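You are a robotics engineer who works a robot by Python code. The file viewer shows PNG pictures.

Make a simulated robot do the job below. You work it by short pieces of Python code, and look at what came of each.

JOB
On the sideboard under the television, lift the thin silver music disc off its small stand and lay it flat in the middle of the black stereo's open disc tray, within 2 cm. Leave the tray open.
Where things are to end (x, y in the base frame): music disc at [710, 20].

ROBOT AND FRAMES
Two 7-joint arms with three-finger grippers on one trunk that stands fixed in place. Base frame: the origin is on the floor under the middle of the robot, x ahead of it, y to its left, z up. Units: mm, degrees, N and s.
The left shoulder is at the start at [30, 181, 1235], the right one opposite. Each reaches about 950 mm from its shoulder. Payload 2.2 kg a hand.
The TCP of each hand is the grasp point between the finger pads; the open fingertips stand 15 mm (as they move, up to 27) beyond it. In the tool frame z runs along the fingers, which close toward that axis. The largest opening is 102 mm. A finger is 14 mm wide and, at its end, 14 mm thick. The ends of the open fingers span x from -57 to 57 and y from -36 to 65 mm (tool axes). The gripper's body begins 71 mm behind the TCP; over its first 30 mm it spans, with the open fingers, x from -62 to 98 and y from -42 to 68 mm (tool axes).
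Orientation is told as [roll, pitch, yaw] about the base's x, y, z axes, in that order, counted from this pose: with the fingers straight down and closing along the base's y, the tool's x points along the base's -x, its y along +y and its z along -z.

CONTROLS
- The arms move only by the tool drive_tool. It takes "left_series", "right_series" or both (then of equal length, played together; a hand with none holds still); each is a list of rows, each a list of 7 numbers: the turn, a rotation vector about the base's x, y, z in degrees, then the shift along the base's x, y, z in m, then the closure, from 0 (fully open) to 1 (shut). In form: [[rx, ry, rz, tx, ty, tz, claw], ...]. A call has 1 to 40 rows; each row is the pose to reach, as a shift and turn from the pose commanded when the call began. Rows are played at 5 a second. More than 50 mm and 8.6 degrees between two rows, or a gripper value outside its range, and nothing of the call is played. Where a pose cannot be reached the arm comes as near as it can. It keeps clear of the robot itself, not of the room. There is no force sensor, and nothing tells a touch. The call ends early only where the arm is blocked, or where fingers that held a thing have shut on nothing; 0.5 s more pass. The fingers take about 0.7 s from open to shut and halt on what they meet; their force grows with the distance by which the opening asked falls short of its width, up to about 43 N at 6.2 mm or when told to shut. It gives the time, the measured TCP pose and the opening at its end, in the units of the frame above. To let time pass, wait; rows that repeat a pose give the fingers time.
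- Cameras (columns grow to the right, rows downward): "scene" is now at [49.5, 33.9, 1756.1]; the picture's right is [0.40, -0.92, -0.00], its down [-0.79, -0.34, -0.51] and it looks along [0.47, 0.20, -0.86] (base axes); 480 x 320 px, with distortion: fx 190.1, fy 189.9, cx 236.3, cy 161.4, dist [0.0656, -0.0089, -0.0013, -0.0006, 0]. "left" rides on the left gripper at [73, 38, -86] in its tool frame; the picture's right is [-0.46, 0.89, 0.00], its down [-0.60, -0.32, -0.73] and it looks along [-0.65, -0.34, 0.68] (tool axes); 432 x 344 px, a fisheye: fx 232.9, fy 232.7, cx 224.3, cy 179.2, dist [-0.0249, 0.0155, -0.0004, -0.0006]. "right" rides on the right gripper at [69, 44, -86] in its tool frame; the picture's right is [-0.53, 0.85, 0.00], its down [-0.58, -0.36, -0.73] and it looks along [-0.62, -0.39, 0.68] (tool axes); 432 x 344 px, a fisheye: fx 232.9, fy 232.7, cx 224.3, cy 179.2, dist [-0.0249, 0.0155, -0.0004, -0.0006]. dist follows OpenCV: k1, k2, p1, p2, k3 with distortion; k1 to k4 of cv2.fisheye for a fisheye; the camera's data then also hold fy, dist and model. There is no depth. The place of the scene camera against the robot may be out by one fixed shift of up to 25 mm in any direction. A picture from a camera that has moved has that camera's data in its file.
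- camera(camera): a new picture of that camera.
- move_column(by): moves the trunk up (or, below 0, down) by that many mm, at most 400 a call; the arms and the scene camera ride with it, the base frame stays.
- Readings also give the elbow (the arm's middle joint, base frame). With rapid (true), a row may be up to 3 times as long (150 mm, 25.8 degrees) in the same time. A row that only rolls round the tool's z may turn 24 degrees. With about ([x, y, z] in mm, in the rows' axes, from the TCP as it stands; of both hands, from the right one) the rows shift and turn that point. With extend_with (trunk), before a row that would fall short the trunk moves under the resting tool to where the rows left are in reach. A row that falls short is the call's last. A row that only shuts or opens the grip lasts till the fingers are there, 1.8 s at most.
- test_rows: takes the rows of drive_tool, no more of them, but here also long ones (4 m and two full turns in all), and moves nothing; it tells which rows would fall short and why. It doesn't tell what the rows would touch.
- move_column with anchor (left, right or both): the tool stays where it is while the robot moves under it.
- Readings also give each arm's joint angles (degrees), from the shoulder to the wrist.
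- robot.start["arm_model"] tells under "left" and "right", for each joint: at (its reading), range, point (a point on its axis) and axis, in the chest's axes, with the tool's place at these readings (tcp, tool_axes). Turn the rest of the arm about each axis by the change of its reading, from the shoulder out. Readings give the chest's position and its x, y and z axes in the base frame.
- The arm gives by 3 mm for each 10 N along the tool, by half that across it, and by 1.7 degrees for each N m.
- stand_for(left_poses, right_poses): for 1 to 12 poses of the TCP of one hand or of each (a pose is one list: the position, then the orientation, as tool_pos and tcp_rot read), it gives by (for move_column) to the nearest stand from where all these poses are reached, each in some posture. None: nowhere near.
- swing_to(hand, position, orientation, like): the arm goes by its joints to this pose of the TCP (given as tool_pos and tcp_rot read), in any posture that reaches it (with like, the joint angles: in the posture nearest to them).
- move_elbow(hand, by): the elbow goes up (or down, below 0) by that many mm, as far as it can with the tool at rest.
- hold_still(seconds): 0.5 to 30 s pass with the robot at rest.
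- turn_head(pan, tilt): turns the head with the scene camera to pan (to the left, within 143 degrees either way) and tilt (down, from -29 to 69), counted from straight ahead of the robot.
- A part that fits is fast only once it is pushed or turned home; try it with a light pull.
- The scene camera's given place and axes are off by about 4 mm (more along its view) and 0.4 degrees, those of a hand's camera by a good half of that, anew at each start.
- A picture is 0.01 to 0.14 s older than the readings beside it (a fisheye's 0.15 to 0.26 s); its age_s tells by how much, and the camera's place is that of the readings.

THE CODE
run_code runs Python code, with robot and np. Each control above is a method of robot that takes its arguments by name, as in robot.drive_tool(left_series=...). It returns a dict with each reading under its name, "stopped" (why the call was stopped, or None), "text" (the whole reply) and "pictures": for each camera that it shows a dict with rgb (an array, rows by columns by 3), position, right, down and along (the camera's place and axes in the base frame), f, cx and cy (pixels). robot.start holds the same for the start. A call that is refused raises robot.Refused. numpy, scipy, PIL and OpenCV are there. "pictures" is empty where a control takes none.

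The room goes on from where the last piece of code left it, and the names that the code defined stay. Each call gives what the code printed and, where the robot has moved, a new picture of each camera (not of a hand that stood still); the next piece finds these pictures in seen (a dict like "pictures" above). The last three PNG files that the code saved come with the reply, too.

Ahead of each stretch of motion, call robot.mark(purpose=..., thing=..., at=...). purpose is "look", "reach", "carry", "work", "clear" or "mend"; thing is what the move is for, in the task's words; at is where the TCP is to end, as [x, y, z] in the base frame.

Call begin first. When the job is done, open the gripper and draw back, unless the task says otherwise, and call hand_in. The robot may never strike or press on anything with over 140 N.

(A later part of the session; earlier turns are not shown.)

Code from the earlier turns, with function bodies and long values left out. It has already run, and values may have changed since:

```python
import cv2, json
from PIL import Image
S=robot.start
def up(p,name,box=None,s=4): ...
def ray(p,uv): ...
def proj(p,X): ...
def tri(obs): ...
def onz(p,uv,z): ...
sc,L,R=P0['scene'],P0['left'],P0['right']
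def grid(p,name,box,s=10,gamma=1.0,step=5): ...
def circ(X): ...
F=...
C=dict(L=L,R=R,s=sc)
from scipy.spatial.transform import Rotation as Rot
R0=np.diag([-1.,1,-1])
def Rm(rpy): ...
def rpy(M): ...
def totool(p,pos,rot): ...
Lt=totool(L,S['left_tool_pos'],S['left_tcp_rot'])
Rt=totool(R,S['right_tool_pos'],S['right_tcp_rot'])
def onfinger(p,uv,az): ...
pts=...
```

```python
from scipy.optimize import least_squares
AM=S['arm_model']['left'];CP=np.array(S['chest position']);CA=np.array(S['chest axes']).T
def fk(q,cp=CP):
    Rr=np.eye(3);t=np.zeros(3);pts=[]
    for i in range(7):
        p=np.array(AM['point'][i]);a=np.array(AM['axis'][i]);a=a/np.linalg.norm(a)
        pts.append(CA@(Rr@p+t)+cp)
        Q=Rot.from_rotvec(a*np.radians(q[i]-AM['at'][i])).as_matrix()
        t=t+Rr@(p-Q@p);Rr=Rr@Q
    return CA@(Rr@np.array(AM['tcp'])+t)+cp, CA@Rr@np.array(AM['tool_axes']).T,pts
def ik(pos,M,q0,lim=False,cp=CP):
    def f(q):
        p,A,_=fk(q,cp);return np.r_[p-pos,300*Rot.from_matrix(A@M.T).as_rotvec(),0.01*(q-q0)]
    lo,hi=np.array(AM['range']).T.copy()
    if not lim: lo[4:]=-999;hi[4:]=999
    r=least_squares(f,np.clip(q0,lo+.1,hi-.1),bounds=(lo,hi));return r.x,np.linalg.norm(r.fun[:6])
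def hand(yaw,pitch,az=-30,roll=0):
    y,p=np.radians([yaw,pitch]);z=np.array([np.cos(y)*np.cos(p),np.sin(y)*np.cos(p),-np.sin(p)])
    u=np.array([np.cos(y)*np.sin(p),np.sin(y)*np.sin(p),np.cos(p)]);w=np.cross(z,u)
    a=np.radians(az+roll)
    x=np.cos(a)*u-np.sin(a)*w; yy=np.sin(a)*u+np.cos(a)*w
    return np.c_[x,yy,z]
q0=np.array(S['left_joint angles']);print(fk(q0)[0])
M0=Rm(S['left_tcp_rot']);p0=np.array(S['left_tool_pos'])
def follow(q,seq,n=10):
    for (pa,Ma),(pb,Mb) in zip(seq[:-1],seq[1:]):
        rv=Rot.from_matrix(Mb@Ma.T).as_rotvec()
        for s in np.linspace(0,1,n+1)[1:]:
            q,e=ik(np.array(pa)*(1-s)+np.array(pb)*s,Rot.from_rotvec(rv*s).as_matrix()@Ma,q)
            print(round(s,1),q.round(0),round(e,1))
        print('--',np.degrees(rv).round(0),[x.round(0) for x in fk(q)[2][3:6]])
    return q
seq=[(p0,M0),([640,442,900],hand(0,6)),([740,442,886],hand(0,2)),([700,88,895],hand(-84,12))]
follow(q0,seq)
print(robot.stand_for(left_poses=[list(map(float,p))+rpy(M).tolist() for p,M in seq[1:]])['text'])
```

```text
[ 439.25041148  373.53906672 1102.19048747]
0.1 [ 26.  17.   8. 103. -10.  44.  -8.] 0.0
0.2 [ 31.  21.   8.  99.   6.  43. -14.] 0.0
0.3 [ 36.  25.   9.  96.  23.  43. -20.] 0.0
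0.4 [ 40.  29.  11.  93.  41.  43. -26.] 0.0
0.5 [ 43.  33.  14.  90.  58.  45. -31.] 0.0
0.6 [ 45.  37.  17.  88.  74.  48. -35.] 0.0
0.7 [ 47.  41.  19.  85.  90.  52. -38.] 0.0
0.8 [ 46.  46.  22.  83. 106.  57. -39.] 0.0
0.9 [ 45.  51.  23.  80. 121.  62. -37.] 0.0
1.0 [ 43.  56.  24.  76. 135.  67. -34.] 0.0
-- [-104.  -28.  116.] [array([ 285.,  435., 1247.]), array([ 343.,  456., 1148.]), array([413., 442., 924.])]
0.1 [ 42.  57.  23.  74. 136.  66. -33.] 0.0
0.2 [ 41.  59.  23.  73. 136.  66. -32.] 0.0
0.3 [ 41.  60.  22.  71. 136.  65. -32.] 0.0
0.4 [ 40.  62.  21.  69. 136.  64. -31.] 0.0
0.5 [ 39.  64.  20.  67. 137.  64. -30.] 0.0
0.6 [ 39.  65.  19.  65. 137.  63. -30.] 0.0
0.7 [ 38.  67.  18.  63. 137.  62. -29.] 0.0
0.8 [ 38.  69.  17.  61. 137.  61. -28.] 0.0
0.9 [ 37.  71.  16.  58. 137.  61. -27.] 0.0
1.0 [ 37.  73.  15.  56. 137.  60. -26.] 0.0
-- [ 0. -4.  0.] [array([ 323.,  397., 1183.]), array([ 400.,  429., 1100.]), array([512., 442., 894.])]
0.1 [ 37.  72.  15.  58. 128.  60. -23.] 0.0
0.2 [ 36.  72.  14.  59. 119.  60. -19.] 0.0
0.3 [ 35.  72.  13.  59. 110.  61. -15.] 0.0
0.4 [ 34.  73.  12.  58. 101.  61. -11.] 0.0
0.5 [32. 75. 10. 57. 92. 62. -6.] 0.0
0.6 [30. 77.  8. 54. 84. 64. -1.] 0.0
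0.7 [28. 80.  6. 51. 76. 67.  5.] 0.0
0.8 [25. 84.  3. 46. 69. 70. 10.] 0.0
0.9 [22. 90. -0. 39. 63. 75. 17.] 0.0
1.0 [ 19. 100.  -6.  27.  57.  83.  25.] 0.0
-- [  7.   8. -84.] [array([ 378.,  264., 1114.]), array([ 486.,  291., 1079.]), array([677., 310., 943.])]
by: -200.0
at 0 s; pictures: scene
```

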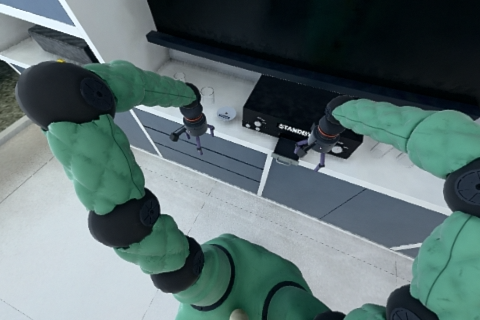

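```python
def row(p,M,c,pc,Mc): return np.degrees(Rot.from_matrix(M@Mc.T).as_rotvec()).tolist()+((np.array(p,float)-pc)/1000).tolist()+[float(c)]
r=robot.test_rows(left_series=[row(p,M,0.7,p0,M0) for p,M in seq[1:]]);print(r['text'])
for dz in (0,-100,-150,-200):
    cp=CP+[0,0,dz]
    for (p,M),qq in zip(seq[1:],([43,56,24,76,135,67,-34],[37,73,15,56,137,60,-26],[25,84,3,46,69,70,10])):
        q,e=ik(np.array(p,float),M,np.array(qq,float),True,cp);print(dz,q.round(0),round(e,1),[x.round(0).tolist() for x in fk(q,cp)[2][3:6]])
from PIL import ImageDraw
im=Image.fromarray(R['rgb']).resize((1296,1032),Image.BICUBIC);d=ImageDraw.Draw(im)
th=np.linspace(0,2*np.pi,60)
for dz,col in ((0,'red'),(-50,'orange'),(-100,'yellow'),(-150,'lime'),(-200,'cyan')):
    X=np.c_[708+60*np.cos(th),17+60*np.sin(th),873-dz+0*th]
    d.line([tuple(v) for v in (proj(R,X)+.5)*3],fill=col,width=2)
im.save('a.png')
```

```text
every row is in reach
0 [ 43.  56.  24.  76. 135.  67. -34.] 0.0 [[285.0, 435.0, 1247.0], [343.0, 456.0, 1148.0], [413.0, 442.0, 924.0]]
0 [ 37.  73.  15.  56. 137.  60. -26.] 0.0 [[323.0, 397.0, 1183.0], [400.0, 429.0, 1100.0], [512.0, 442.0, 894.0]]
0 [ 19. 100.  -6.  27.  57.  83.  25.] 0.0 [[378.0, 264.0, 1114.0], [486.0, 291.0, 1079.0], [677.0, 310.0, 943.0]]
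-100 [ 40.  41.  24.  88. 138.  64. -33.] 0.0 [[268.0, 430.0, 1240.0], [332.0, 452.0, 1144.0], [413.0, 442.0, 924.0]]
-100 [ 34.  57.  17.  70. 140.  59. -27.] 0.0 [[316.0, 405.0, 1179.0], [396.0, 433.0, 1098.0], [512.0, 442.0, 894.0]]
-100 [16. 78.  0. 48. 59. 78. 22.] 0.0 [[389.0, 293.0, 1137.0], [496.0, 309.0, 1093.0], [677.0, 310.0, 943.0]]
-150 [ 38.  35.  23.  93. 138.  61. -31.] 0.0 [[254.0, 423.0, 1233.0], [323.0, 446.0, 1141.0], [413.0, 442.0, 924.0]]
-150 [ 33.  50.  17.  75. 141.  57. -27.] 0.0 [[307.0, 404.0, 1173.0], [390.0, 432.0, 1095.0], [512.0, 442.0, 894.0]]
-150 [15. 71.  1. 54. 59. 77. 23.] 0.0 [[384.0, 297.0, 1130.0], [493.0, 312.0, 1089.0], [677.0, 310.0, 943.0]]
-200 [ 36.  28.  22.  97. 139.  58. -29.] 0.0 [[237.0, 413.0, 1222.0], [311.0, 439.0, 1135.0], [413.0, 442.0, 924.0]]
-200 [ 31.  44.  16.  79. 141.  54. -26.] 0.0 [[295.0, 400.0, 1163.0], [381.0, 429.0, 1089.0], [512.0, 442.0, 894.0]]
-200 [13. 66.  1. 58. 60. 77. 25.] 0.0 [[377.0, 299.0, 1118.0], [487.0, 313.0, 1081.0], [677.0, 310.0, 943.0]]
at 0 s; pictures: scene, a.png
```

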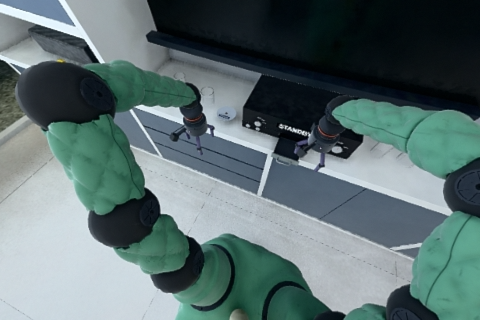

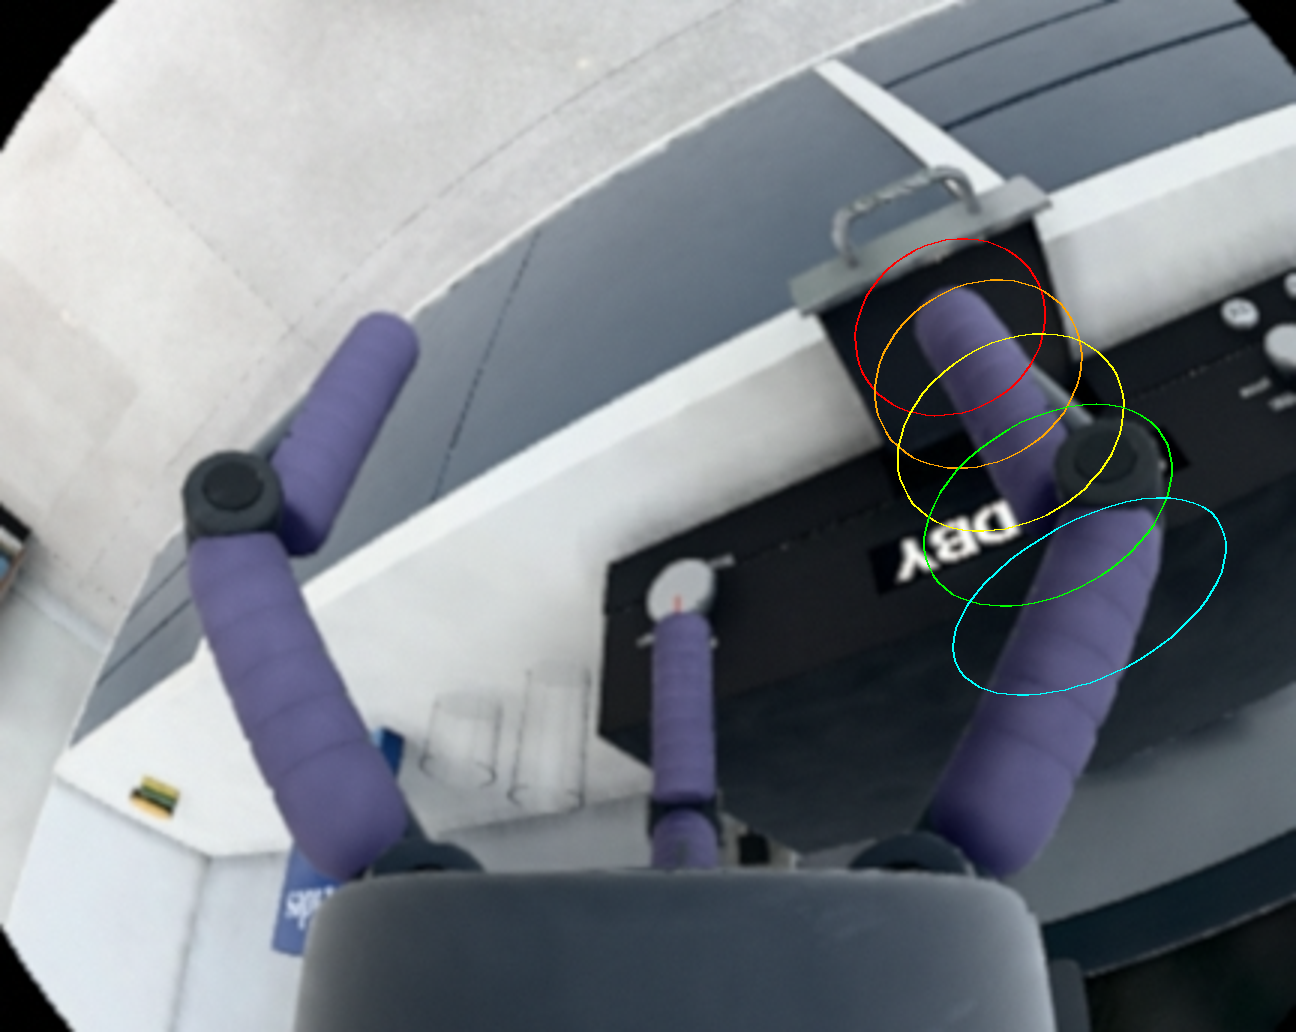

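```python
robot.mark(purpose='reach',thing='music disc',at=[740,442,886])
r=robot.move_column(by=-100);print(r['text'])
P1={c:robot.camera(camera=c)['pictures'][c] for c in('scene','left','right')}
r1=r
def smooth(s): return s*s*(3-2*s)
def trap(n,k=3):
    v=np.minimum(np.minimum(np.arange(1,n+1),np.arange(n,0,-1)),k).astype(float);return np.cumsum(v)/v.sum()
pc=np.array(r['left_tool_pos']);Mc=Rm(r['left_tcp_rot'])
pb=np.array([655,442,900.]);Mb=hand(0,6)
rv=Rot.from_matrix(Mb@Mc.T).as_rotvec()
rows=[row(pc+(pb-pc)*s,Rot.from_rotvec(rv*s).as_matrix()@Mc,0.76*min(1,s*1.25),pc,Mc) for s in trap(22)]
t=robot.test_rows(left_series=rows);print(t['text'])
if 'every row is in reach' in t['text']:
    r=robot.drive_tool(left_series=rows);print(r['text']);pc,Mc=pb,Mb
```

```text
time: 2.0
left_tool_pos: [443.0, 375.5, 999.7]
left_tcp_rot: [-0.1, 0.1, 0.0]
left_finger_gap: 99.9
left_joint angles: [19.8, 13.1, 7.3, 108.7, -26.1, 46.9, -2.5]
left_elbow: [166.5, 346.4, 1441.1]
right_tool_pos: [532.9, -62.9, 1025.1]
right_tcp_rot: [-0.1, 0.1, 0.0]
right_finger_gap: 99.7
right_joint angles: [-16.9, 26.0, 18.0, 87.7, -23.2, 56.4, 31.2]
right_elbow: [259.4, -210.6, 1418.9]
trunk travel left (down, up): [-219.0, 321.0]
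chest position: [4.4, 2.1, 1133.4]
chest axes: [[1.0, 0.0, -0.0029], [0.0, 1.0, -0.001], [0.0029, 0.001, 1.0]]
head pan, tilt: [23.4, 59.2]
every row is in reach
time: 7.5
left_tool_pos: [653.9, 440.0, 901.3]
left_tcp_rot: [-77.5, 59.5, 100.8]
left_finger_gap: 22.0
left_joint angles: [38.4, 41.3, 23.8, 87.4, 138.4, 62.6, -32.1]
left_elbow: [272.0, 423.9, 1243.7]
right_tool_pos: [533.9, -62.0, 1023.9]
right_tcp_rot: [-0.1, 0.1, 0.0]
right_finger_gap: 99.7
right_joint angles: [-16.9, 26.0, 18.1, 87.8, -23.2, 56.4, 31.2]
right_elbow: [260.3, -213.5, 1418.1]
left joints allow a turn about the tool's z of: [140.0, -200.0]
trunk travel left (down, up): [-219.0, 321.0]
chest position: [4.8, 2.5, 1133.3]
chest axes: [[1.0, 0.0, -0.0033], [0.0, 1.0, -0.0013], [0.0033, 0.0013, 1.0]]
head pan, tilt: [23.4, 59.2]
at 7 s; pictures: scene, right, left
```

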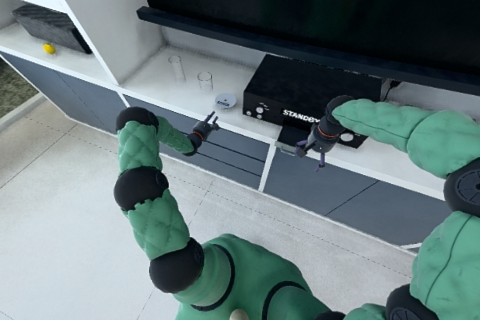

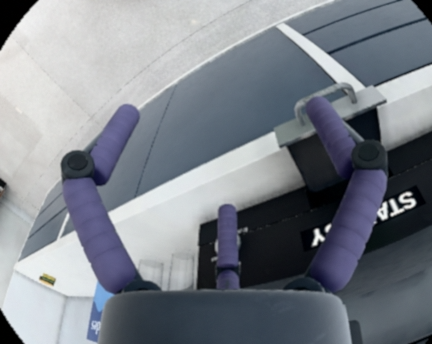

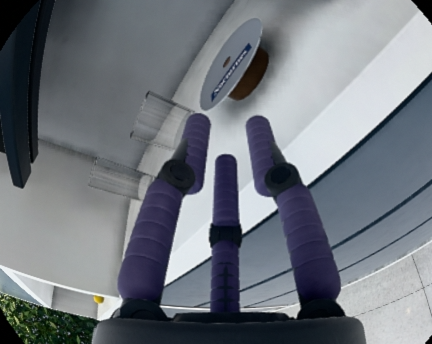

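```python
P2=dict(seen);r2=r
grid(P2['left'],'a.png',(175,5,295,125),9,0.8)
grid(P1['left'],'b.png',(260,180,380,270),10,0.9)
grid(P1['left'],'c.png',(85,200,205,300),10,0.5)
print(proj(P1['left'],[811,442,887]),proj(P2['left'],[811,442,887]))
```

```text
[341.40455502 235.04890375] [219.61186431  66.43890442]
at 7 s; pictures: a.png, b.png, c.png
```

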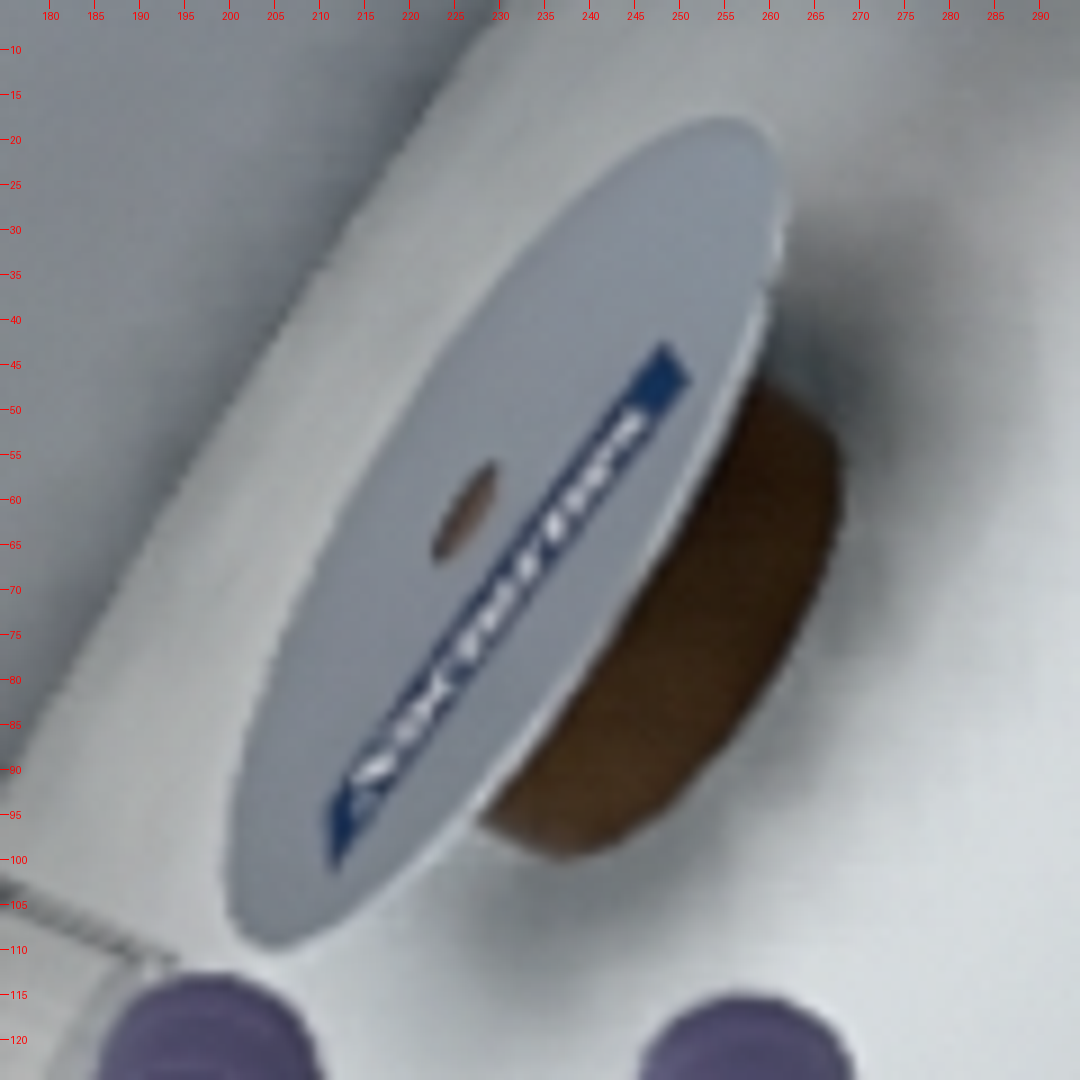

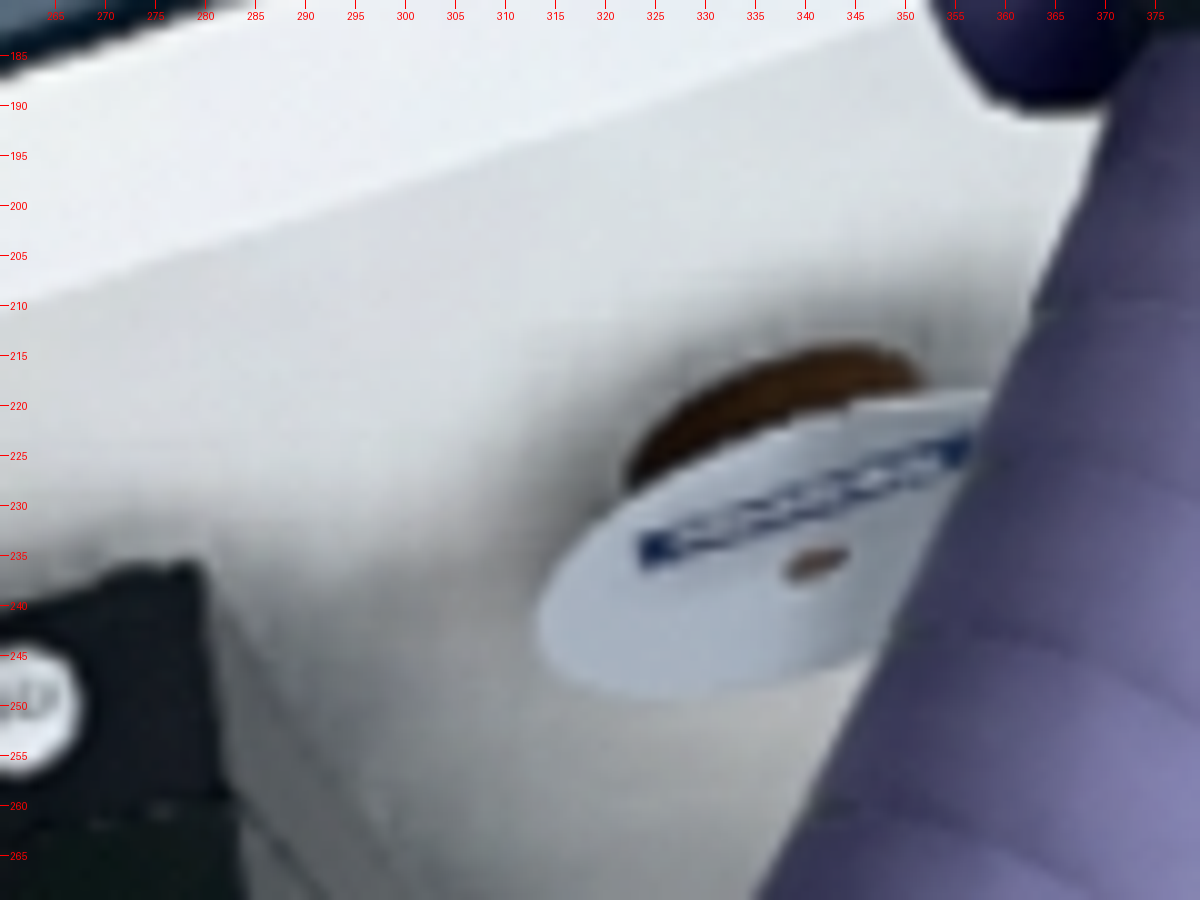

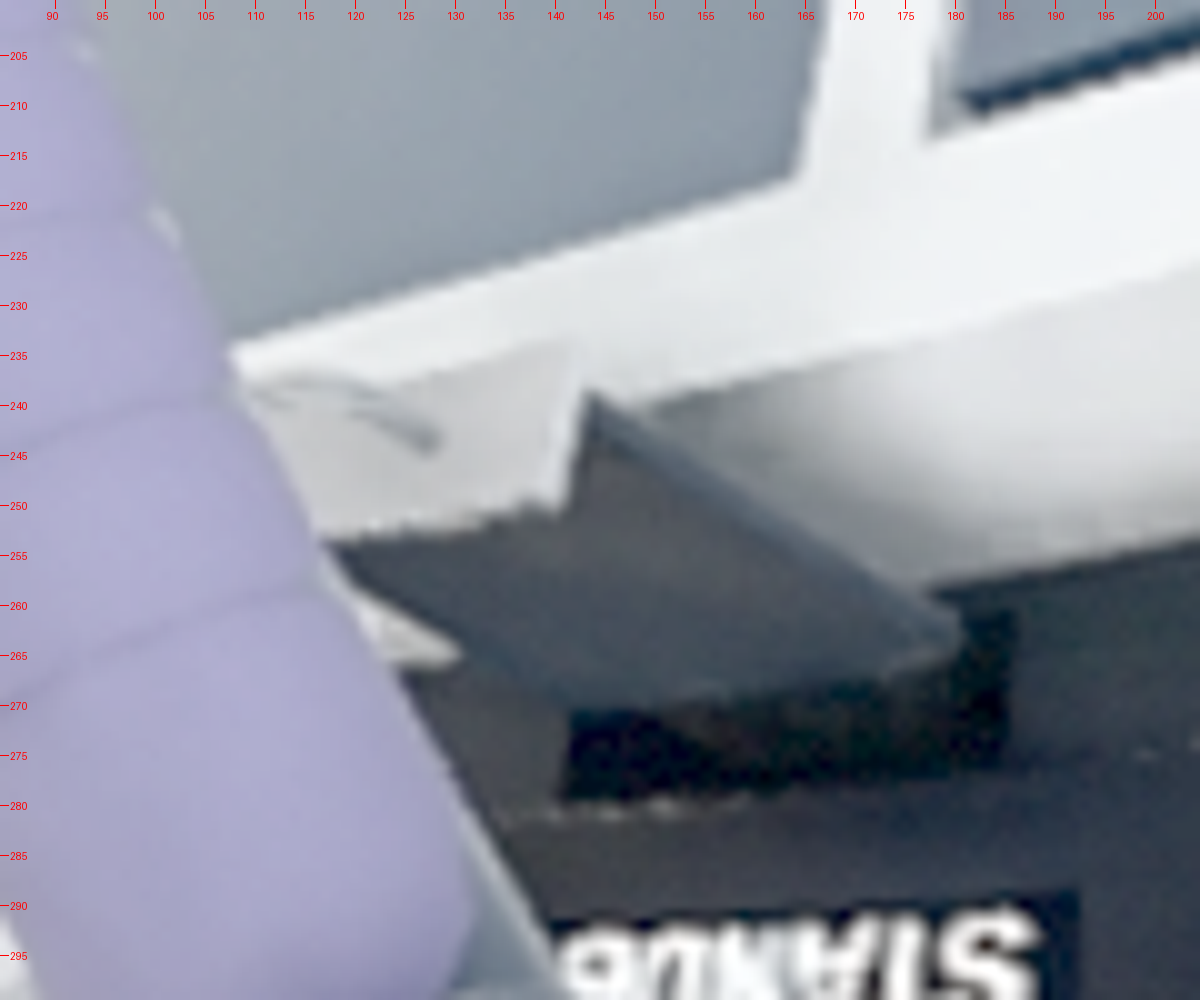

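```python
L1,L2=P1['left'],P2['left']
print(tri([(L,(328.7,197.8)),(L1,(341,235.7)),(L2,(226.1,61.5))]), tri([(L,(328.7,197.8)),(L2,(226.1,61.5))]))
def g2(pts,box,s): return [(box[0]+x/s-.5,box[1]+y/s-.5) for x,y in pts]
rim2=g2([(722,115),(768,135),(781,200),(760,310),(712,440),(640,570),(545,715),(450,830),(350,918),(275,952),(232,920),(226,850),(255,690),(320,540),(400,395),(500,265),(600,172),(670,126)],(175,5),9)
foot2=g2([(838,445),(843,510),(820,610),(770,695),(700,778),(630,835),(565,858)],(175,5),9)
for z in (878,881,884,887): print(z,circ(onz(L2,rim2,z)),onz(L2,(226.1,61.5),z).round(1))
for z in (848,851,854,858): print(z,circ(onz(L2,foot2,z)))
print({k:v for k,v in L2.items() if k!='rgb'})
Lt2=totool(L2,r2['left_tool_pos'],r2['left_tcp_rot']);print({k:Lt2[k].round(3) for k in('position','right','down','along')})
print(np.degrees(Rot.from_matrix(Rm(r2['left_tcp_rot'])@Mc.T).as_rotvec()))
grid(L2,'a.png',(130,100,330,300),6,0.8,10)
up(L2,'b.png',None,3)
```

```text
(array([830.9, 441.4, 877.6]), [2.7, 1.6, 2.5]) (array([830. , 440.9, 877.2]), [2.5, 2.5])
878 (array([832.5, 438.8]), np.float64(65.2), np.float64(1.32)) [832.  439.1 878. ]
881 (array([822.3, 436.1]), np.float64(62.7), np.float64(1.27)) [821.8 436.4 881. ]
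884 (array([812.2, 433.3]), np.float64(60.1), np.float64(1.22)) [811.7 433.6 884. ]
887 (array([802. , 430.6]), np.float64(57.6), np.float64(1.16)) [801.6 430.9 887. ]
848 (array([822.2, 436.1]), np.float64(33.6), np.float64(0.64))
851 (array([815.2, 434.2]), np.float64(32.7), np.float64(0.62))
854 (array([808.2, 432.3]), np.float64(31.7), np.float64(0.61))
858 (array([798.8, 429.8]), np.float64(30.5), np.float64(0.58))
{'position': array([572.6, 368.6, 954.8]), 'right': array([-0.0946, -0.5361, -0.8389]), 'down': array([-0.7657,  0.5776, -0.2829]), 'along': array([ 0.6362,  0.6155, -0.4651]), 'f': 232.9, 'cx': 224.3, 'cy': 179.2, 'fy': 232.7, 'dist': array([-0.0249,  0.0155, -0.0004, -0.0006]), 'model': 'fisheye', 'age_s': 0.199}
{'position': array([ 73.962,  39.854, -86.667]), 'right': array([-0.465,  0.886, -0.002]), 'down': array([-0.605, -0.318, -0.73 ]), 'along': array([-0.647, -0.338,  0.683])}
[-0.09695443  0.30676194 -0.00382686]
at 7 s; pictures: a.png, b.png
```

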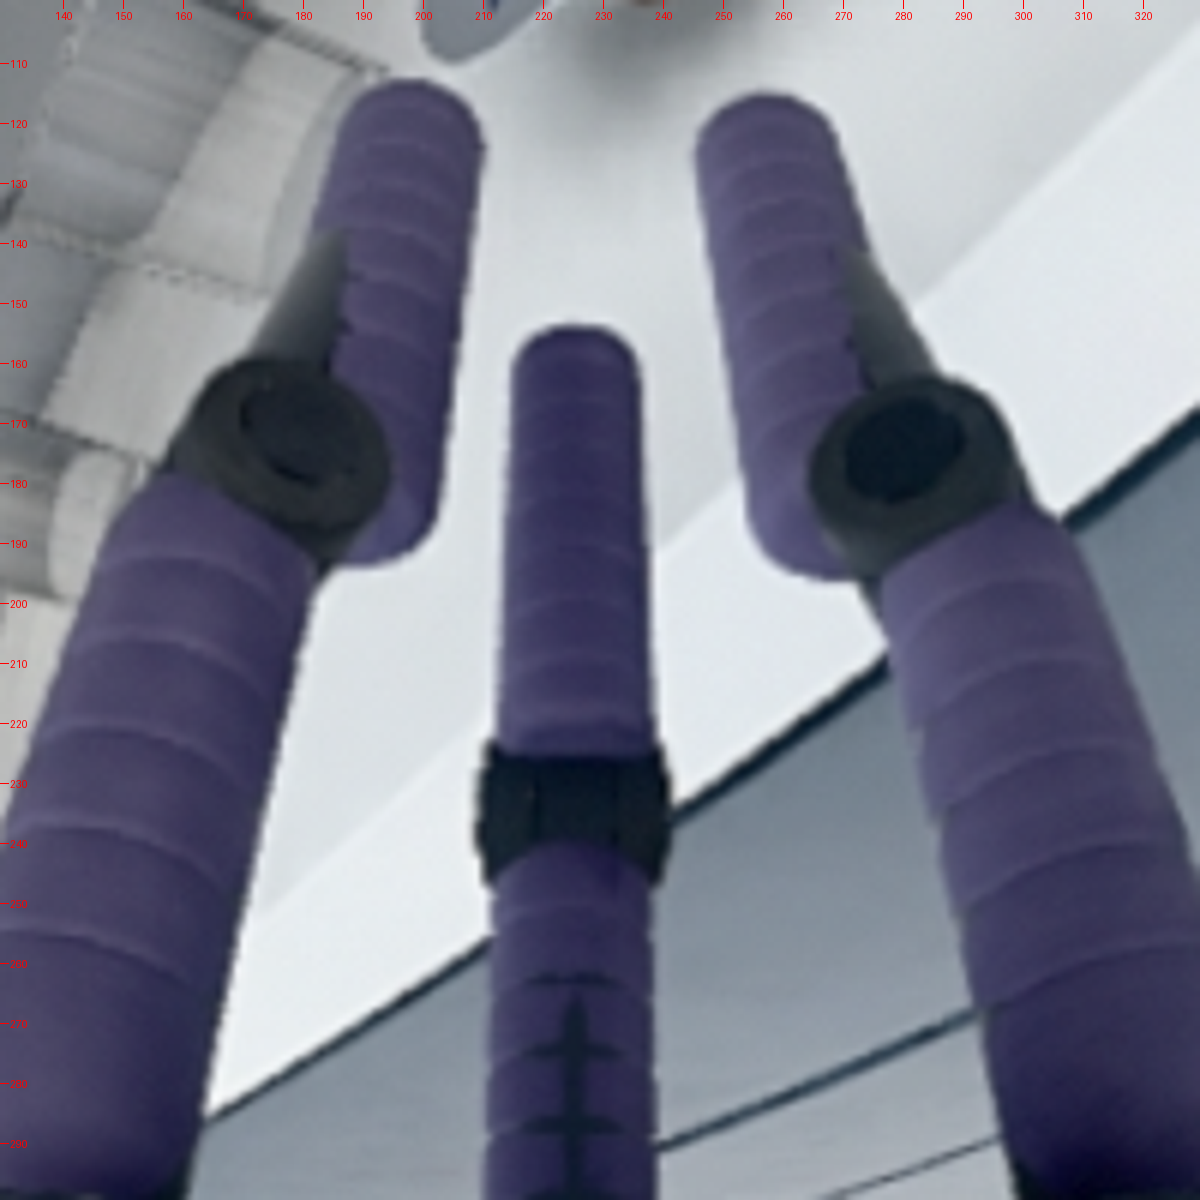

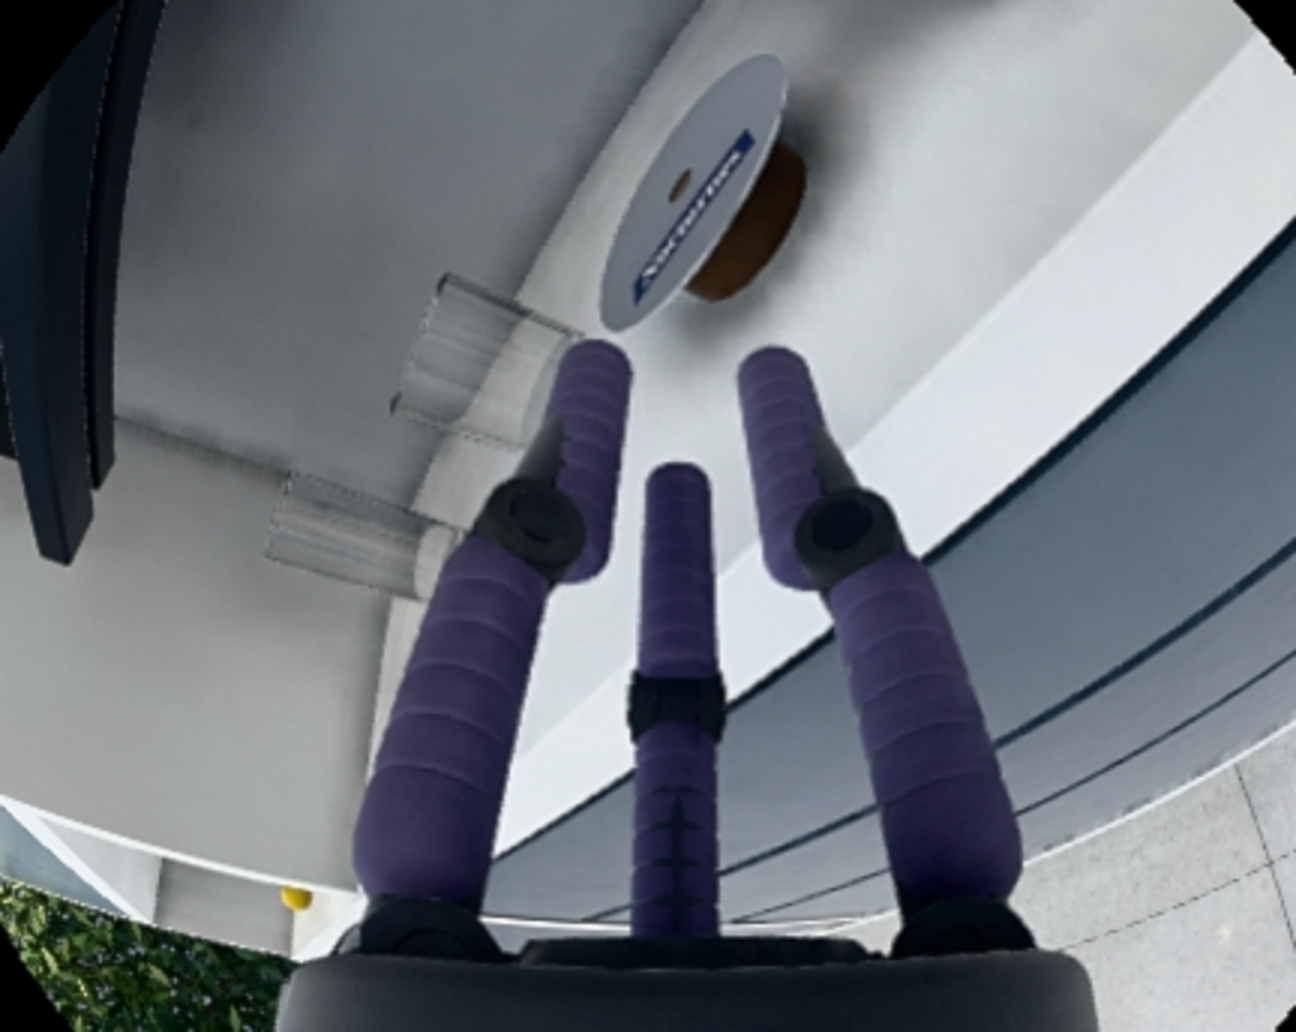

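```python
from scipy.ndimage import map_coordinates, gaussian_filter
def edge(p,uv,n,w=3,ch=None):
    a=p['rgb'].astype(float); n=np.array(n,float);n/=np.linalg.norm(n)
    s=np.arange(-w-1,w+1.01,.1);tt=np.array([-n[1],n[0]]);pr=0
    for o in(-1,0,1):
        Q=np.array(uv)+o*tt+s[:,None]*n
        pr=pr+np.stack([map_coordinates(a[...,c],[Q[:,1],Q[:,0]],order=1) for c in range(3)],1)/3
    g=np.linalg.norm(gaussian_filter(pr,(6,0),order=(1,0),mode='nearest'),axis=1);g[:10]=0;g[-10:]=0
    i=g.argmax();return np.array(uv)+s[i]*n,g[i]*10
def seg(p,a,b,k=5,w=2):
    a=np.array(a,float);b=np.array(b,float);d=b-a;n=[-d[1],d[0]]
    return np.array([edge(p,a+d*s,n,w)[0] for s in np.linspace(0,1,k)])
fe=[]
for az,a,b in [(-30,(333,150),(315,220)),(-30,(483,165),(443,480)),(90,(697,175),(745,490)),(90,(838,160),(860,235)),(210,(512,390),(498,700)),(210,(641,390),(654,700))]:
    a,b=g2([a,b],(130,100),6);fe.append((1,az,seg(L2,a,b)))
for az,a,b in [(-30,(340,305),(290,378)),(-30,(410,345),(325,495)),(90,(965,375),(1050,530)),(90,(1035,332),(1085,400)),(210,(642,655),(639,790)),(210,(700,740),(702,800))]:
    a,b=g2([a,b],(0,0),3);fe.append((0,az,seg(L,a,b)))
Lt1=totool(L1,r1['left_tool_pos'],r1['left_tcp_rot'])
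print(Lt['position'],Lt1['position'],Lt2['position'],totool(L2,pc,r2['left_tcp_rot'])['position'])
cam0=dict(Lt2);cam0['position']=np.array([73.2,38.2,-86.])
def adj(p,x):
    q=dict(p);B=np.c_[p['right'],p['down'],p['along']]
    q['position']=p['position']+B@x[:3];B2=B@Rot.from_rotvec(np.radians(x[3:6])).as_matrix()
    q['right'],q['down'],q['along']=B2.T;return q
def fres(x):
    c=adj(cam0,x);out=[]
    for k,az,uv in fe:
        rr=x[6+k];ctr=rr*np.array([np.cos(np.radians(az)),np.sin(np.radians(az))])
        d=ray(c,uv)[:,:2];d/=np.linalg.norm(d,axis=1,keepdims=True);v=ctr-c['position'][:2]
        out+=list(np.abs(d[:,0]*v[1]-d[:,1]*v[0])-x[8])
    return np.array(out)
f=lambda x:np.r_[fres(x)/.3,x[:3]/1.5,x[3:6]/.2,(x[6]-57.5)/1,(x[7]-18)/1]
o=least_squares(f,[0,0,0,0,0,0,57,18,7.]);print(o.x.round(2),adj(cam0,o.x)['position']);print(fres(o.x).reshape(-1,5).round(2))
```

```text
[ 74.64981024  37.2502465  -85.83498685] [ 73.35173208  35.34832557 -86.9339363 ] [ 73.96162974  39.85412531 -86.66732961] [ 75.97423104  41.00416665 -87.90298365]
[-1.400e+00  1.860e+00  1.990e+00  2.100e-01 -4.000e-02 -8.000e-02
  5.812e+01  1.926e+01  6.770e+00] [ 71.44115202  35.69246463 -85.9999507 ]
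[[-0.28 -0.2  -0.08 -0.05  0.07]
 [ 0.31 -0.   -0.25 -0.36 -0.56]
 [ 0.24  0.22 -0.11 -0.25 -0.54]
 [-0.24 -0.21 -0.08 -0.   -0.07]
 [-0.03 -0.01  0.07 -0.05  0.16]
 [ 0.11 -0.16  0.06 -0.15 -0.13]
 [-0.33 -0.11 -0.   -0.04 -0.12]
 [ 0.44  0.33  0.07 -0.07 -0.26]
 [ 0.27  0.07 -0.11 -0.22 -0.41]
 [ 0.2   0.25  0.05  0.13  0.28]
 [ 0.24  0.08  0.42  0.22  0.49]
 [ 0.34  0.04  0.21  0.11  0.02]]
at 7 s; pictures: none, as the robot has not moved
```

```python
print(L['position'],L1['position'],R['position'],P1['right']['position'],P2['right']['position'])
def refine(p,pts,w=1.5):
    pts=np.array(pts,float);el=cv2.fitEllipse(pts.astype(np.float32));c=np.array(el[0]);a=np.radians(el[2])
    Q=np.array([[np.cos(a),-np.sin(a)],[np.sin(a),np.cos(a)]]);A=Q@np.diag(1/np.array(el[1])**2)@Q.T
    return np.array([edge(p,q,A@(q-c),w)[0] for q in pts])
rim0=refine(L,[(303.3,202),(306,209),(319,213.2),(335,209.7),(347,201.5),(352.7,190),(349,182),(340,179.2),(325,181),(312,187.5)])
rim1=refine(L1,g2([(960,390),(820,412),(700,460),(600,515),(548,575),(538,630),(575,678),(680,697),(790,682),(860,660)],(260,180),10))
rim2r=refine(L2,rim2);foot2r=refine(L2,foot2)
foot1=refine(L1,g2([(627,465),(660,420),(720,378),(790,350),(860,343),(905,356)],(260,180),10))
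th=np.linspace(0,2*np.pi,181)[:-1]
def outline_res(p,uv,c,r,t,M=np.eye(3)):
    ring=np.c_[r*np.cos(th),r*np.sin(th),0*th]
    X=np.r_[ring,ring-[0,0,t]]@M.T+c;U=proj(p,X)
    from scipy.spatial import ConvexHull
    E=ConvexHull(U).equations
    return (np.array(uv)@E[:,:2].T+E[:,2]).max(1)
def sh(p,d): q=dict(p);q['position']=p['position']+d;return q
def F2(x,fixr=True):
    cs=[sh(adj(p,x),x[16+3*i:19+3*i]) for i,p in enumerate((L,L1,L2))];c=x[9:12]
    out=[f(x[:9]),x[16:]/1.0,[(x[12]-60)/(0.1 if fixr else 20)]]
    for p,uv,h in zip(cs,(rim0,rim1,rim2r),[(328.7,197.8),(341,235.7),(226.1,61.5)]):
        out+=[outline_res(p,uv,c,x[12],x[13])/.4,(proj(p,c)-h)/.5]
    for p,uv in((cs[1],foot1),(cs[2],foot2r)): out.append(outline_res(p,uv,np.r_[c[:2],x[14]],x[15],-.01)/.4)
    return np.concatenate(out)
for fx in(False,True):
    o2=least_squares(F2,np.r_[o.x,812,436,885,60,2,853,32,np.zeros(9)],args=(fx,),diff_step=None)
    print(o2.cost,np.round(o2.x,2).tolist())
print(F2(o2.x)[68:].round(1))
```

```text
[ 369.7  412.3 1184.7] [ 369.8  411.  1086.7] [ 464.1  -18.9 1209.9] [ 463.7  -18.3 1112.3] [ 463.4  -17.8 1110.2]
44.12263364876985 [-1.19, 2.1, 2.97, 0.24, -0.14, -0.19, 57.52, 19.07, 6.7, 815.99, 438.32, 883.48, 59.31, 1.67, 852.52, 33.48, 0.17, -0.78, 0.49, -0.21, -0.02, -0.69, 0.04, 0.8, 0.2]
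44.68264550493198 [-1.28, 1.92, 2.83, 0.2, -0.1, -0.17, 57.64, 19.1, 6.72, 818.78, 438.84, 882.38, 59.98, 1.55, 851.18, 33.82, 0.17, -0.69, 0.81, -0.39, -0.01, -0.83, 0.22, 0.7, 0.02]
[ 0.2 -0.7  0.8 -0.4 -0.  -0.8  0.2  0.7  0.  -0.2 -0.4 -0.5 -0.9 -1.1
 -0.2  0.4 -0.4 -0.8 -0.1 -0.3  0.2  0.3  0.7  0.5  0.6  0.5 -0.2 -0.3
 -0.4 -0.7 -0.2  3.1  0.4  0.6  0.1 -0.7  1.2  0.2  1.2  0.8  1.3 -3.6
 -2.1  0.8  0.8 -0.4 -0.2 -0.  -0.2  0.1  0.2  0.1  0.6 -0.4  0.6 -0.4
 -0.5 -0.8 -0.  -0.7 -0.3  0.4  0.2  0.4 -0.1  0.   0.3]
at 7 s; pictures: none, as the robot has not moved
```

```python
XC=o2.x[:6].copy()
print(onz(adj(L2,XC),g2([(1250,45),(1050,240),(860,420),(530,760)],(0,0),3),851.3).round(1))
pc=pc+[-1,-2.3,.7]; cl=0.76
def go(rowsP,test=True):
    global pc,Mc,cl
    rows=[row(p,M,c,pc,Mc) for p,M,c in rowsP]
    t=robot.test_rows(left_series=rows)
    if 'every row is in reach' not in t['text']: print(t['text']);return None
    r=robot.drive_tool(left_series=rows)
    pc,Mc,cl=np.array(rowsP[-1][0],float),rowsP[-1][1],rowsP[-1][2]
    print('stopped',r['stopped'],'t',r['time'],'pos',r['left_tool_pos'],'cmd',pc.round(1),'rot err',np.degrees(Rot.from_matrix(Rm(r['left_tcp_rot'])@Mc.T).as_rotvec()).round(2),'gap',r['left_finger_gap'],r['left_joint angles'])
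    return r
def line(pa,Ma,ca,pb,Mb,cb,ss):
    rv=Rot.from_matrix(Mb@Ma.T).as_rotvec();pa=np.array(pa,float);pb=np.array(pb,float)
    return [(pa+(pb-pa)*s,Rot.from_rotvec(rv*s).as_matrix()@Ma,ca+(cb-ca)*s) for s in ss]
r3=go(line(pc,Mc,cl,[721,438.5,880.5],hand(0,3),cl,trap(6)))
```

```text
[[686.2 302.1 851.3]
 [689.7 368.1 851.3]
 [692.7 430.3 851.3]
 [683.5 624.8 851.3]]
stopped None t 9.2 pos [720.3, 439.6, 880.3] cmd [721.  438.5 880.5] rot err [0.03 0.36 0.  ] gap 22.0 [35.1, 52.6, 20.1, 73.8, 139.9, 60.0, -29.3]
at 9 s; pictures: scene, left
```

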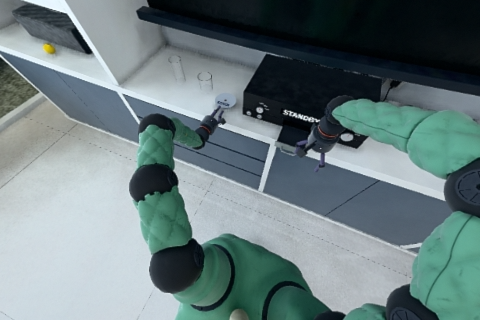

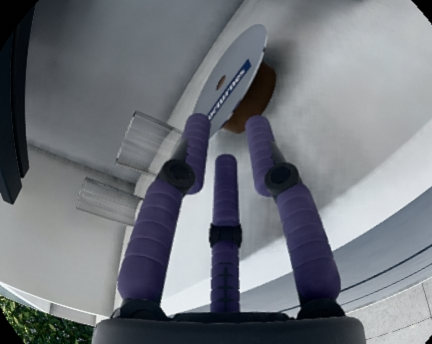

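```python
P3=dict(seen);L3=P3['left']
camT=adj(cam0,XC)
def camat(pos,M):
    q=dict(camT);q['position']=np.array(pos)+M@camT['position']
    for k in('right','down','along'):q[k]=M@camT[k]
    return q
M3=Rm(r3['left_tcp_rot'])
c3=camat(pc,M3);c3['rgb']=L3['rgb'];print(c3['position'],adj(L3,XC)['position'])
box=(175,15,305,165);s=7
im=grid(L3,'a.png',box,s,0.75);d=ImageDraw.Draw(im)
def draw(d,p,X,box,s,col='red',dots=True):
    U=(proj(p,X)-box[:2]+.5)*s
    if dots:
        for u,v in U: d.ellipse([u-1,v-1,u+1,v+1],fill=col)
    else: d.line([tuple(u) for u in U],fill=col)
ring=lambda c,r,M=np.eye(3):np.c_[r*np.cos(th),r*np.sin(th),0*th]@M.T+c
draw(d,c3,ring([818.5,438.7,882.5],60)[::3],box,s);draw(d,c3,ring([818.5,438.7,851.3],33.8)[::5],box,s,'yellow');draw(d,c3,ring([818.5,438.7,882.5],7.5)[::15],box,s)
im.save('a.png')
```

```text
[638.24083671 372.32874242 928.97436984] [636.8830224  372.44054573 929.35356756]
at 9 s; pictures: a.png
```

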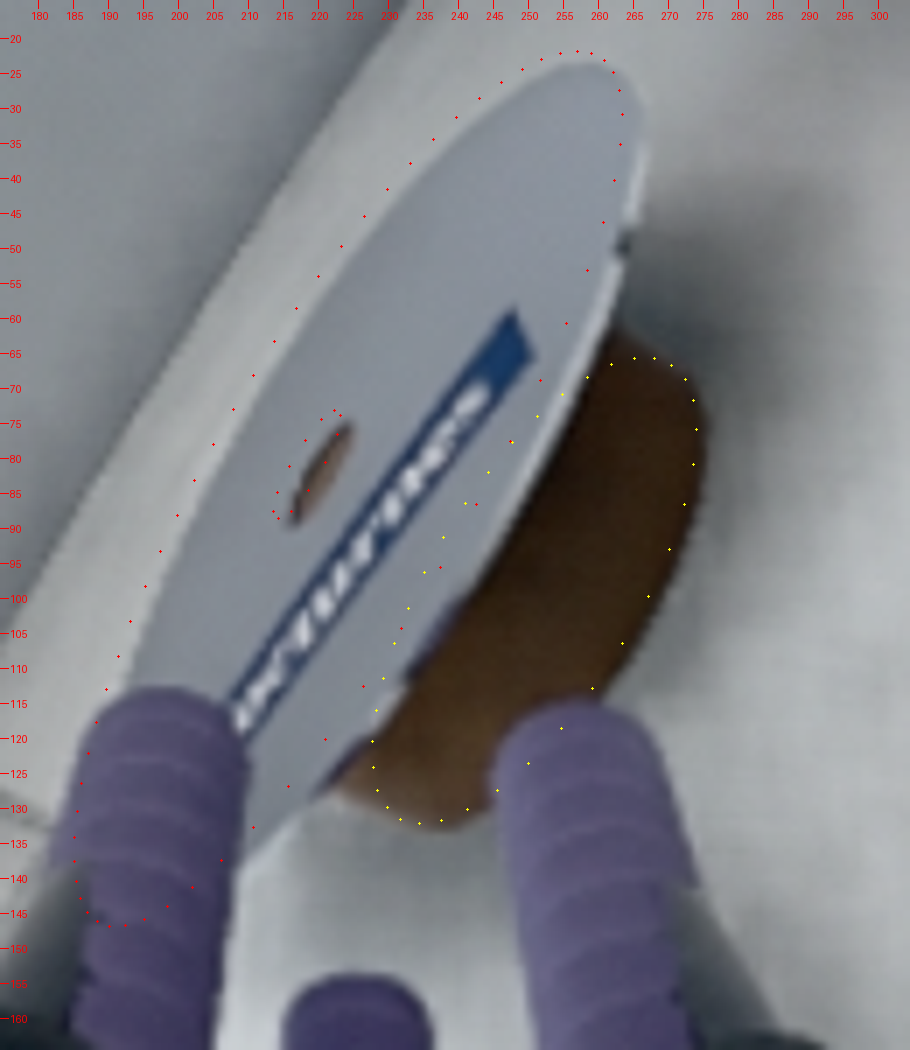

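```python
rim3=refine(L3,g2([(135,670),(175,560),(235,425),(300,315),(370,220),(450,135),(520,82),(585,62),(630,85),(645,130),(600,350),(550,470),(495,565),(385,728),(290,822),(250,860)],box,s))
foot3=refine(L3,g2([(708,420),(704,500),(680,580),(640,660),(610,698),(480,820),(440,831)],box,s))
def F3(x):
    c=x[:3]
    return np.r_[outline_res(c3,rim3,c,60,x[3])/.4,(proj(c3,c)-g2([(322,473)],box,s)[0])/.5,outline_res(c3,foot3,np.r_[c[:2],x[4]],x[5],-.01)/.4]
o3=least_squares(F3,[818,438,882,1.5,851,34],loss='soft_l1');print(o3.x.round(2),o3.fun.round(1))
for az in(-30,90,210):
    e=np.array([np.cos(np.radians(az)),np.sin(np.radians(az)),0])
    print(az,(pc+M3@(19.1*e+[0,0,27])).round(1),(pc+M3@(28.5*e+[0,0,-20])).round(1))
```

```text
[820.87 439.36 879.87   1.53 848.6   34.54] [-0.2 -0.3 -0.2  0.  -0.2  0.3  0.6  0.6  0.2 -3.   0.6  0.6  0.6  1.
 -3.7 -3.7 -0.  -0.7 -0.4 -0.3  0.1  0.7 -0.1 -0.4  0.6]
-30 [749.1 438.5 898. ] [702.7 438.5 910.1]
90 [747.4 422.  869.4] [700.2 413.8 867.4]
210 [747.4 455.  869.4] [700.2 463.2 867.5]
at 9 s; pictures: none, as the robot has not moved
```

```python
W=[([725,438.7,879],hand(0,2.3),.76),([733,439,877.8],hand(0,1.5),.76),([742,439.3,877.8],hand(0,1),.76),([748,439.3,878],hand(0,.7),.76),([750,439.3,878.6],hand(0,.7),.76),([750,439.3,878.6],hand(0,.7),1.0)]
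r4=go(W)
L4=robot.camera(camera='left')['pictures']['left'];grid(L4,'a.png',(140,15,320,215),5,0.75,10)
```

```text
stopped None t 11.7 pos [750.3, 438.9, 879.2] cmd [750.  439.3 878.6] rot err [ 0.19  0.26 -0.14] gap 2.1 [33.7, 57.8, 17.9, 67.3, 140.0, 59.2, -27.4]
at 12 s; pictures: scene, left, a.png
```

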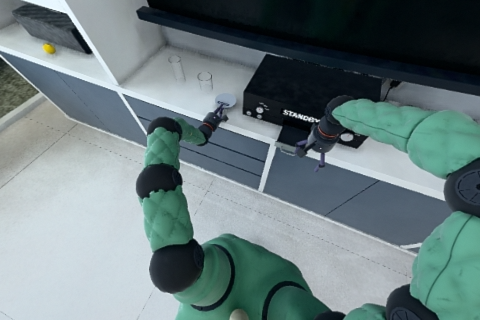

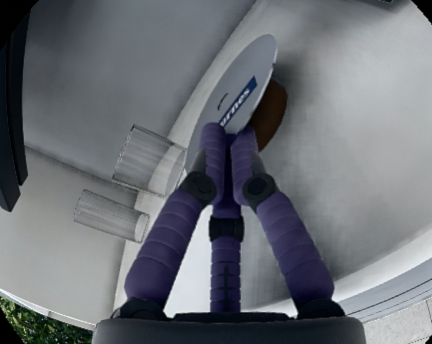

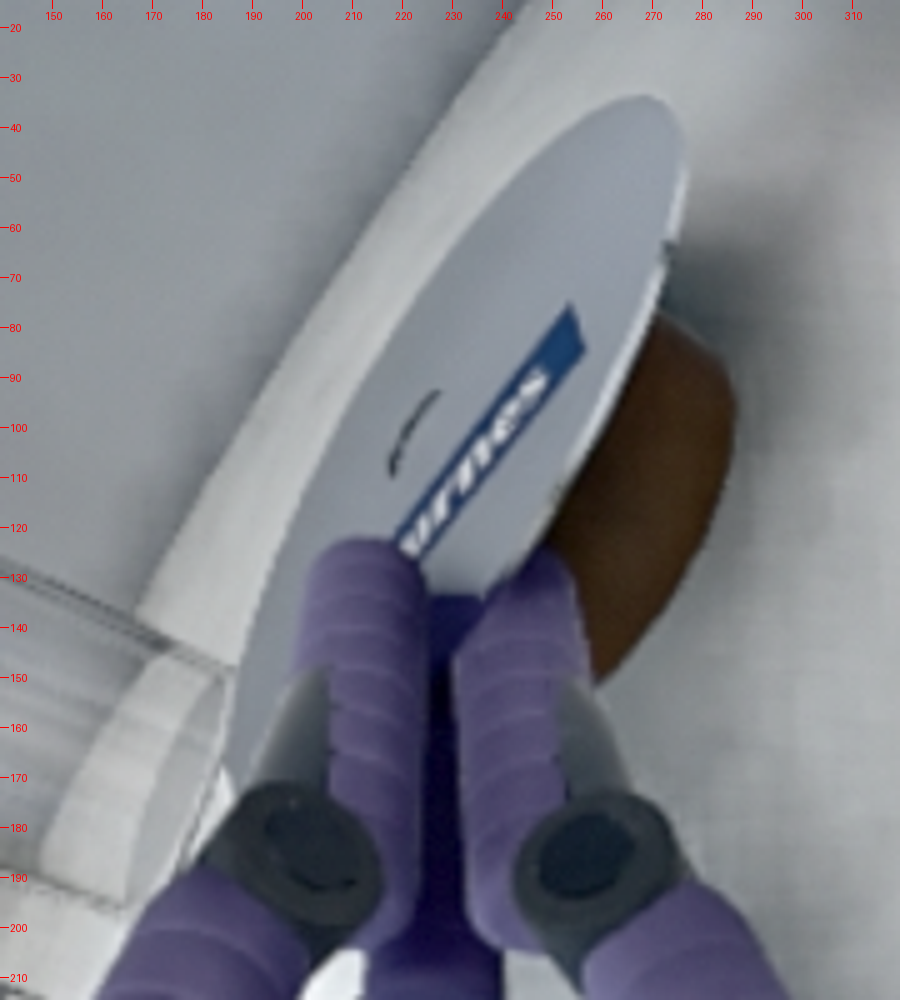

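```python
box=(140,15,320,215);s=5
H0=hand(0,0)   # hand frame: x along the fingers, z toward the upper finger
cH=camat(np.zeros(3),H0)
rim4=g2([(232,690),(255,600),(295,495),(345,385),(405,285),(470,205),(540,138),(600,103),(645,95),(675,115),(687,165),(672,255),(640,345),(595,440),(545,535)],box,s)
def fitdisc(p,rim,hole=None,x0=None):
    rim=refine(p,rim)
    def F(x):
        M=Rot.from_rotvec(np.radians([x[3],x[4],0])).as_matrix()
        out=list(outline_res(cH,rim,x[:3],60,1.4,M)/.4)
        if hole is not None: out+=list(outline_res(cH,hole,x[:3],7.5,.01,M)/.6)
        return np.array(out)
    o=least_squares(F,x0 if x0 is not None else [70,0,5,0,-2.],loss='soft_l1');print(o.x.round(2),o.fun.round(1));return o.x
xd=fitdisc(L4,rim4,g2([(392,470),(397,445),(412,418),(435,392)],box,s))
Md=Rot.from_rotvec(np.radians([xd[3],xd[4],0])).as_matrix()
im=grid(L4,'a.png',box,s,.75,10);d=ImageDraw.Draw(im);draw(d,cH,ring(xd[:3],60,Md)[::2],box,s);draw(d,cH,ring(xd[:3],7.5,Md)[::12],box,s);im.save('a.png')
R2=P2['right']
def enh(p,lo,hi): q=dict(p);q['rgb']=(np.clip((p['rgb'].astype(float)-lo)/(hi-lo),0,1)*255).astype(np.uint8);return q
def avg(c,n=8):
    ps=[robot.camera(camera=c)['pictures'][c] for i in range(n)];q=dict(ps[0]);q['rgb']=np.mean([p['rgb'] for p in ps],0);return q
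Ra=dict(R2);Ra['rgb']=(R2['rgb']*.5+P1['right']['rgb']*.5)
grid(enh(Ra,0,140),'b.png',(265,72,405,212),7,0.7,10)
grid(enh(P3['scene'],0,200),'c.png',(262,105,330,165),14,0.55)
```

```text
[69.73  2.24  1.96 -0.45 -0.59] [ 0.6 -0.1 -0.6  1.2  2.   0.4 -1.  -1.7  0.8  1.  -2.1 -2.2  0.8  0.1
 -0.2 -0.8 -0.5 -0.8 -1.2]
at 12 s; pictures: a.png, b.png, c.png
```

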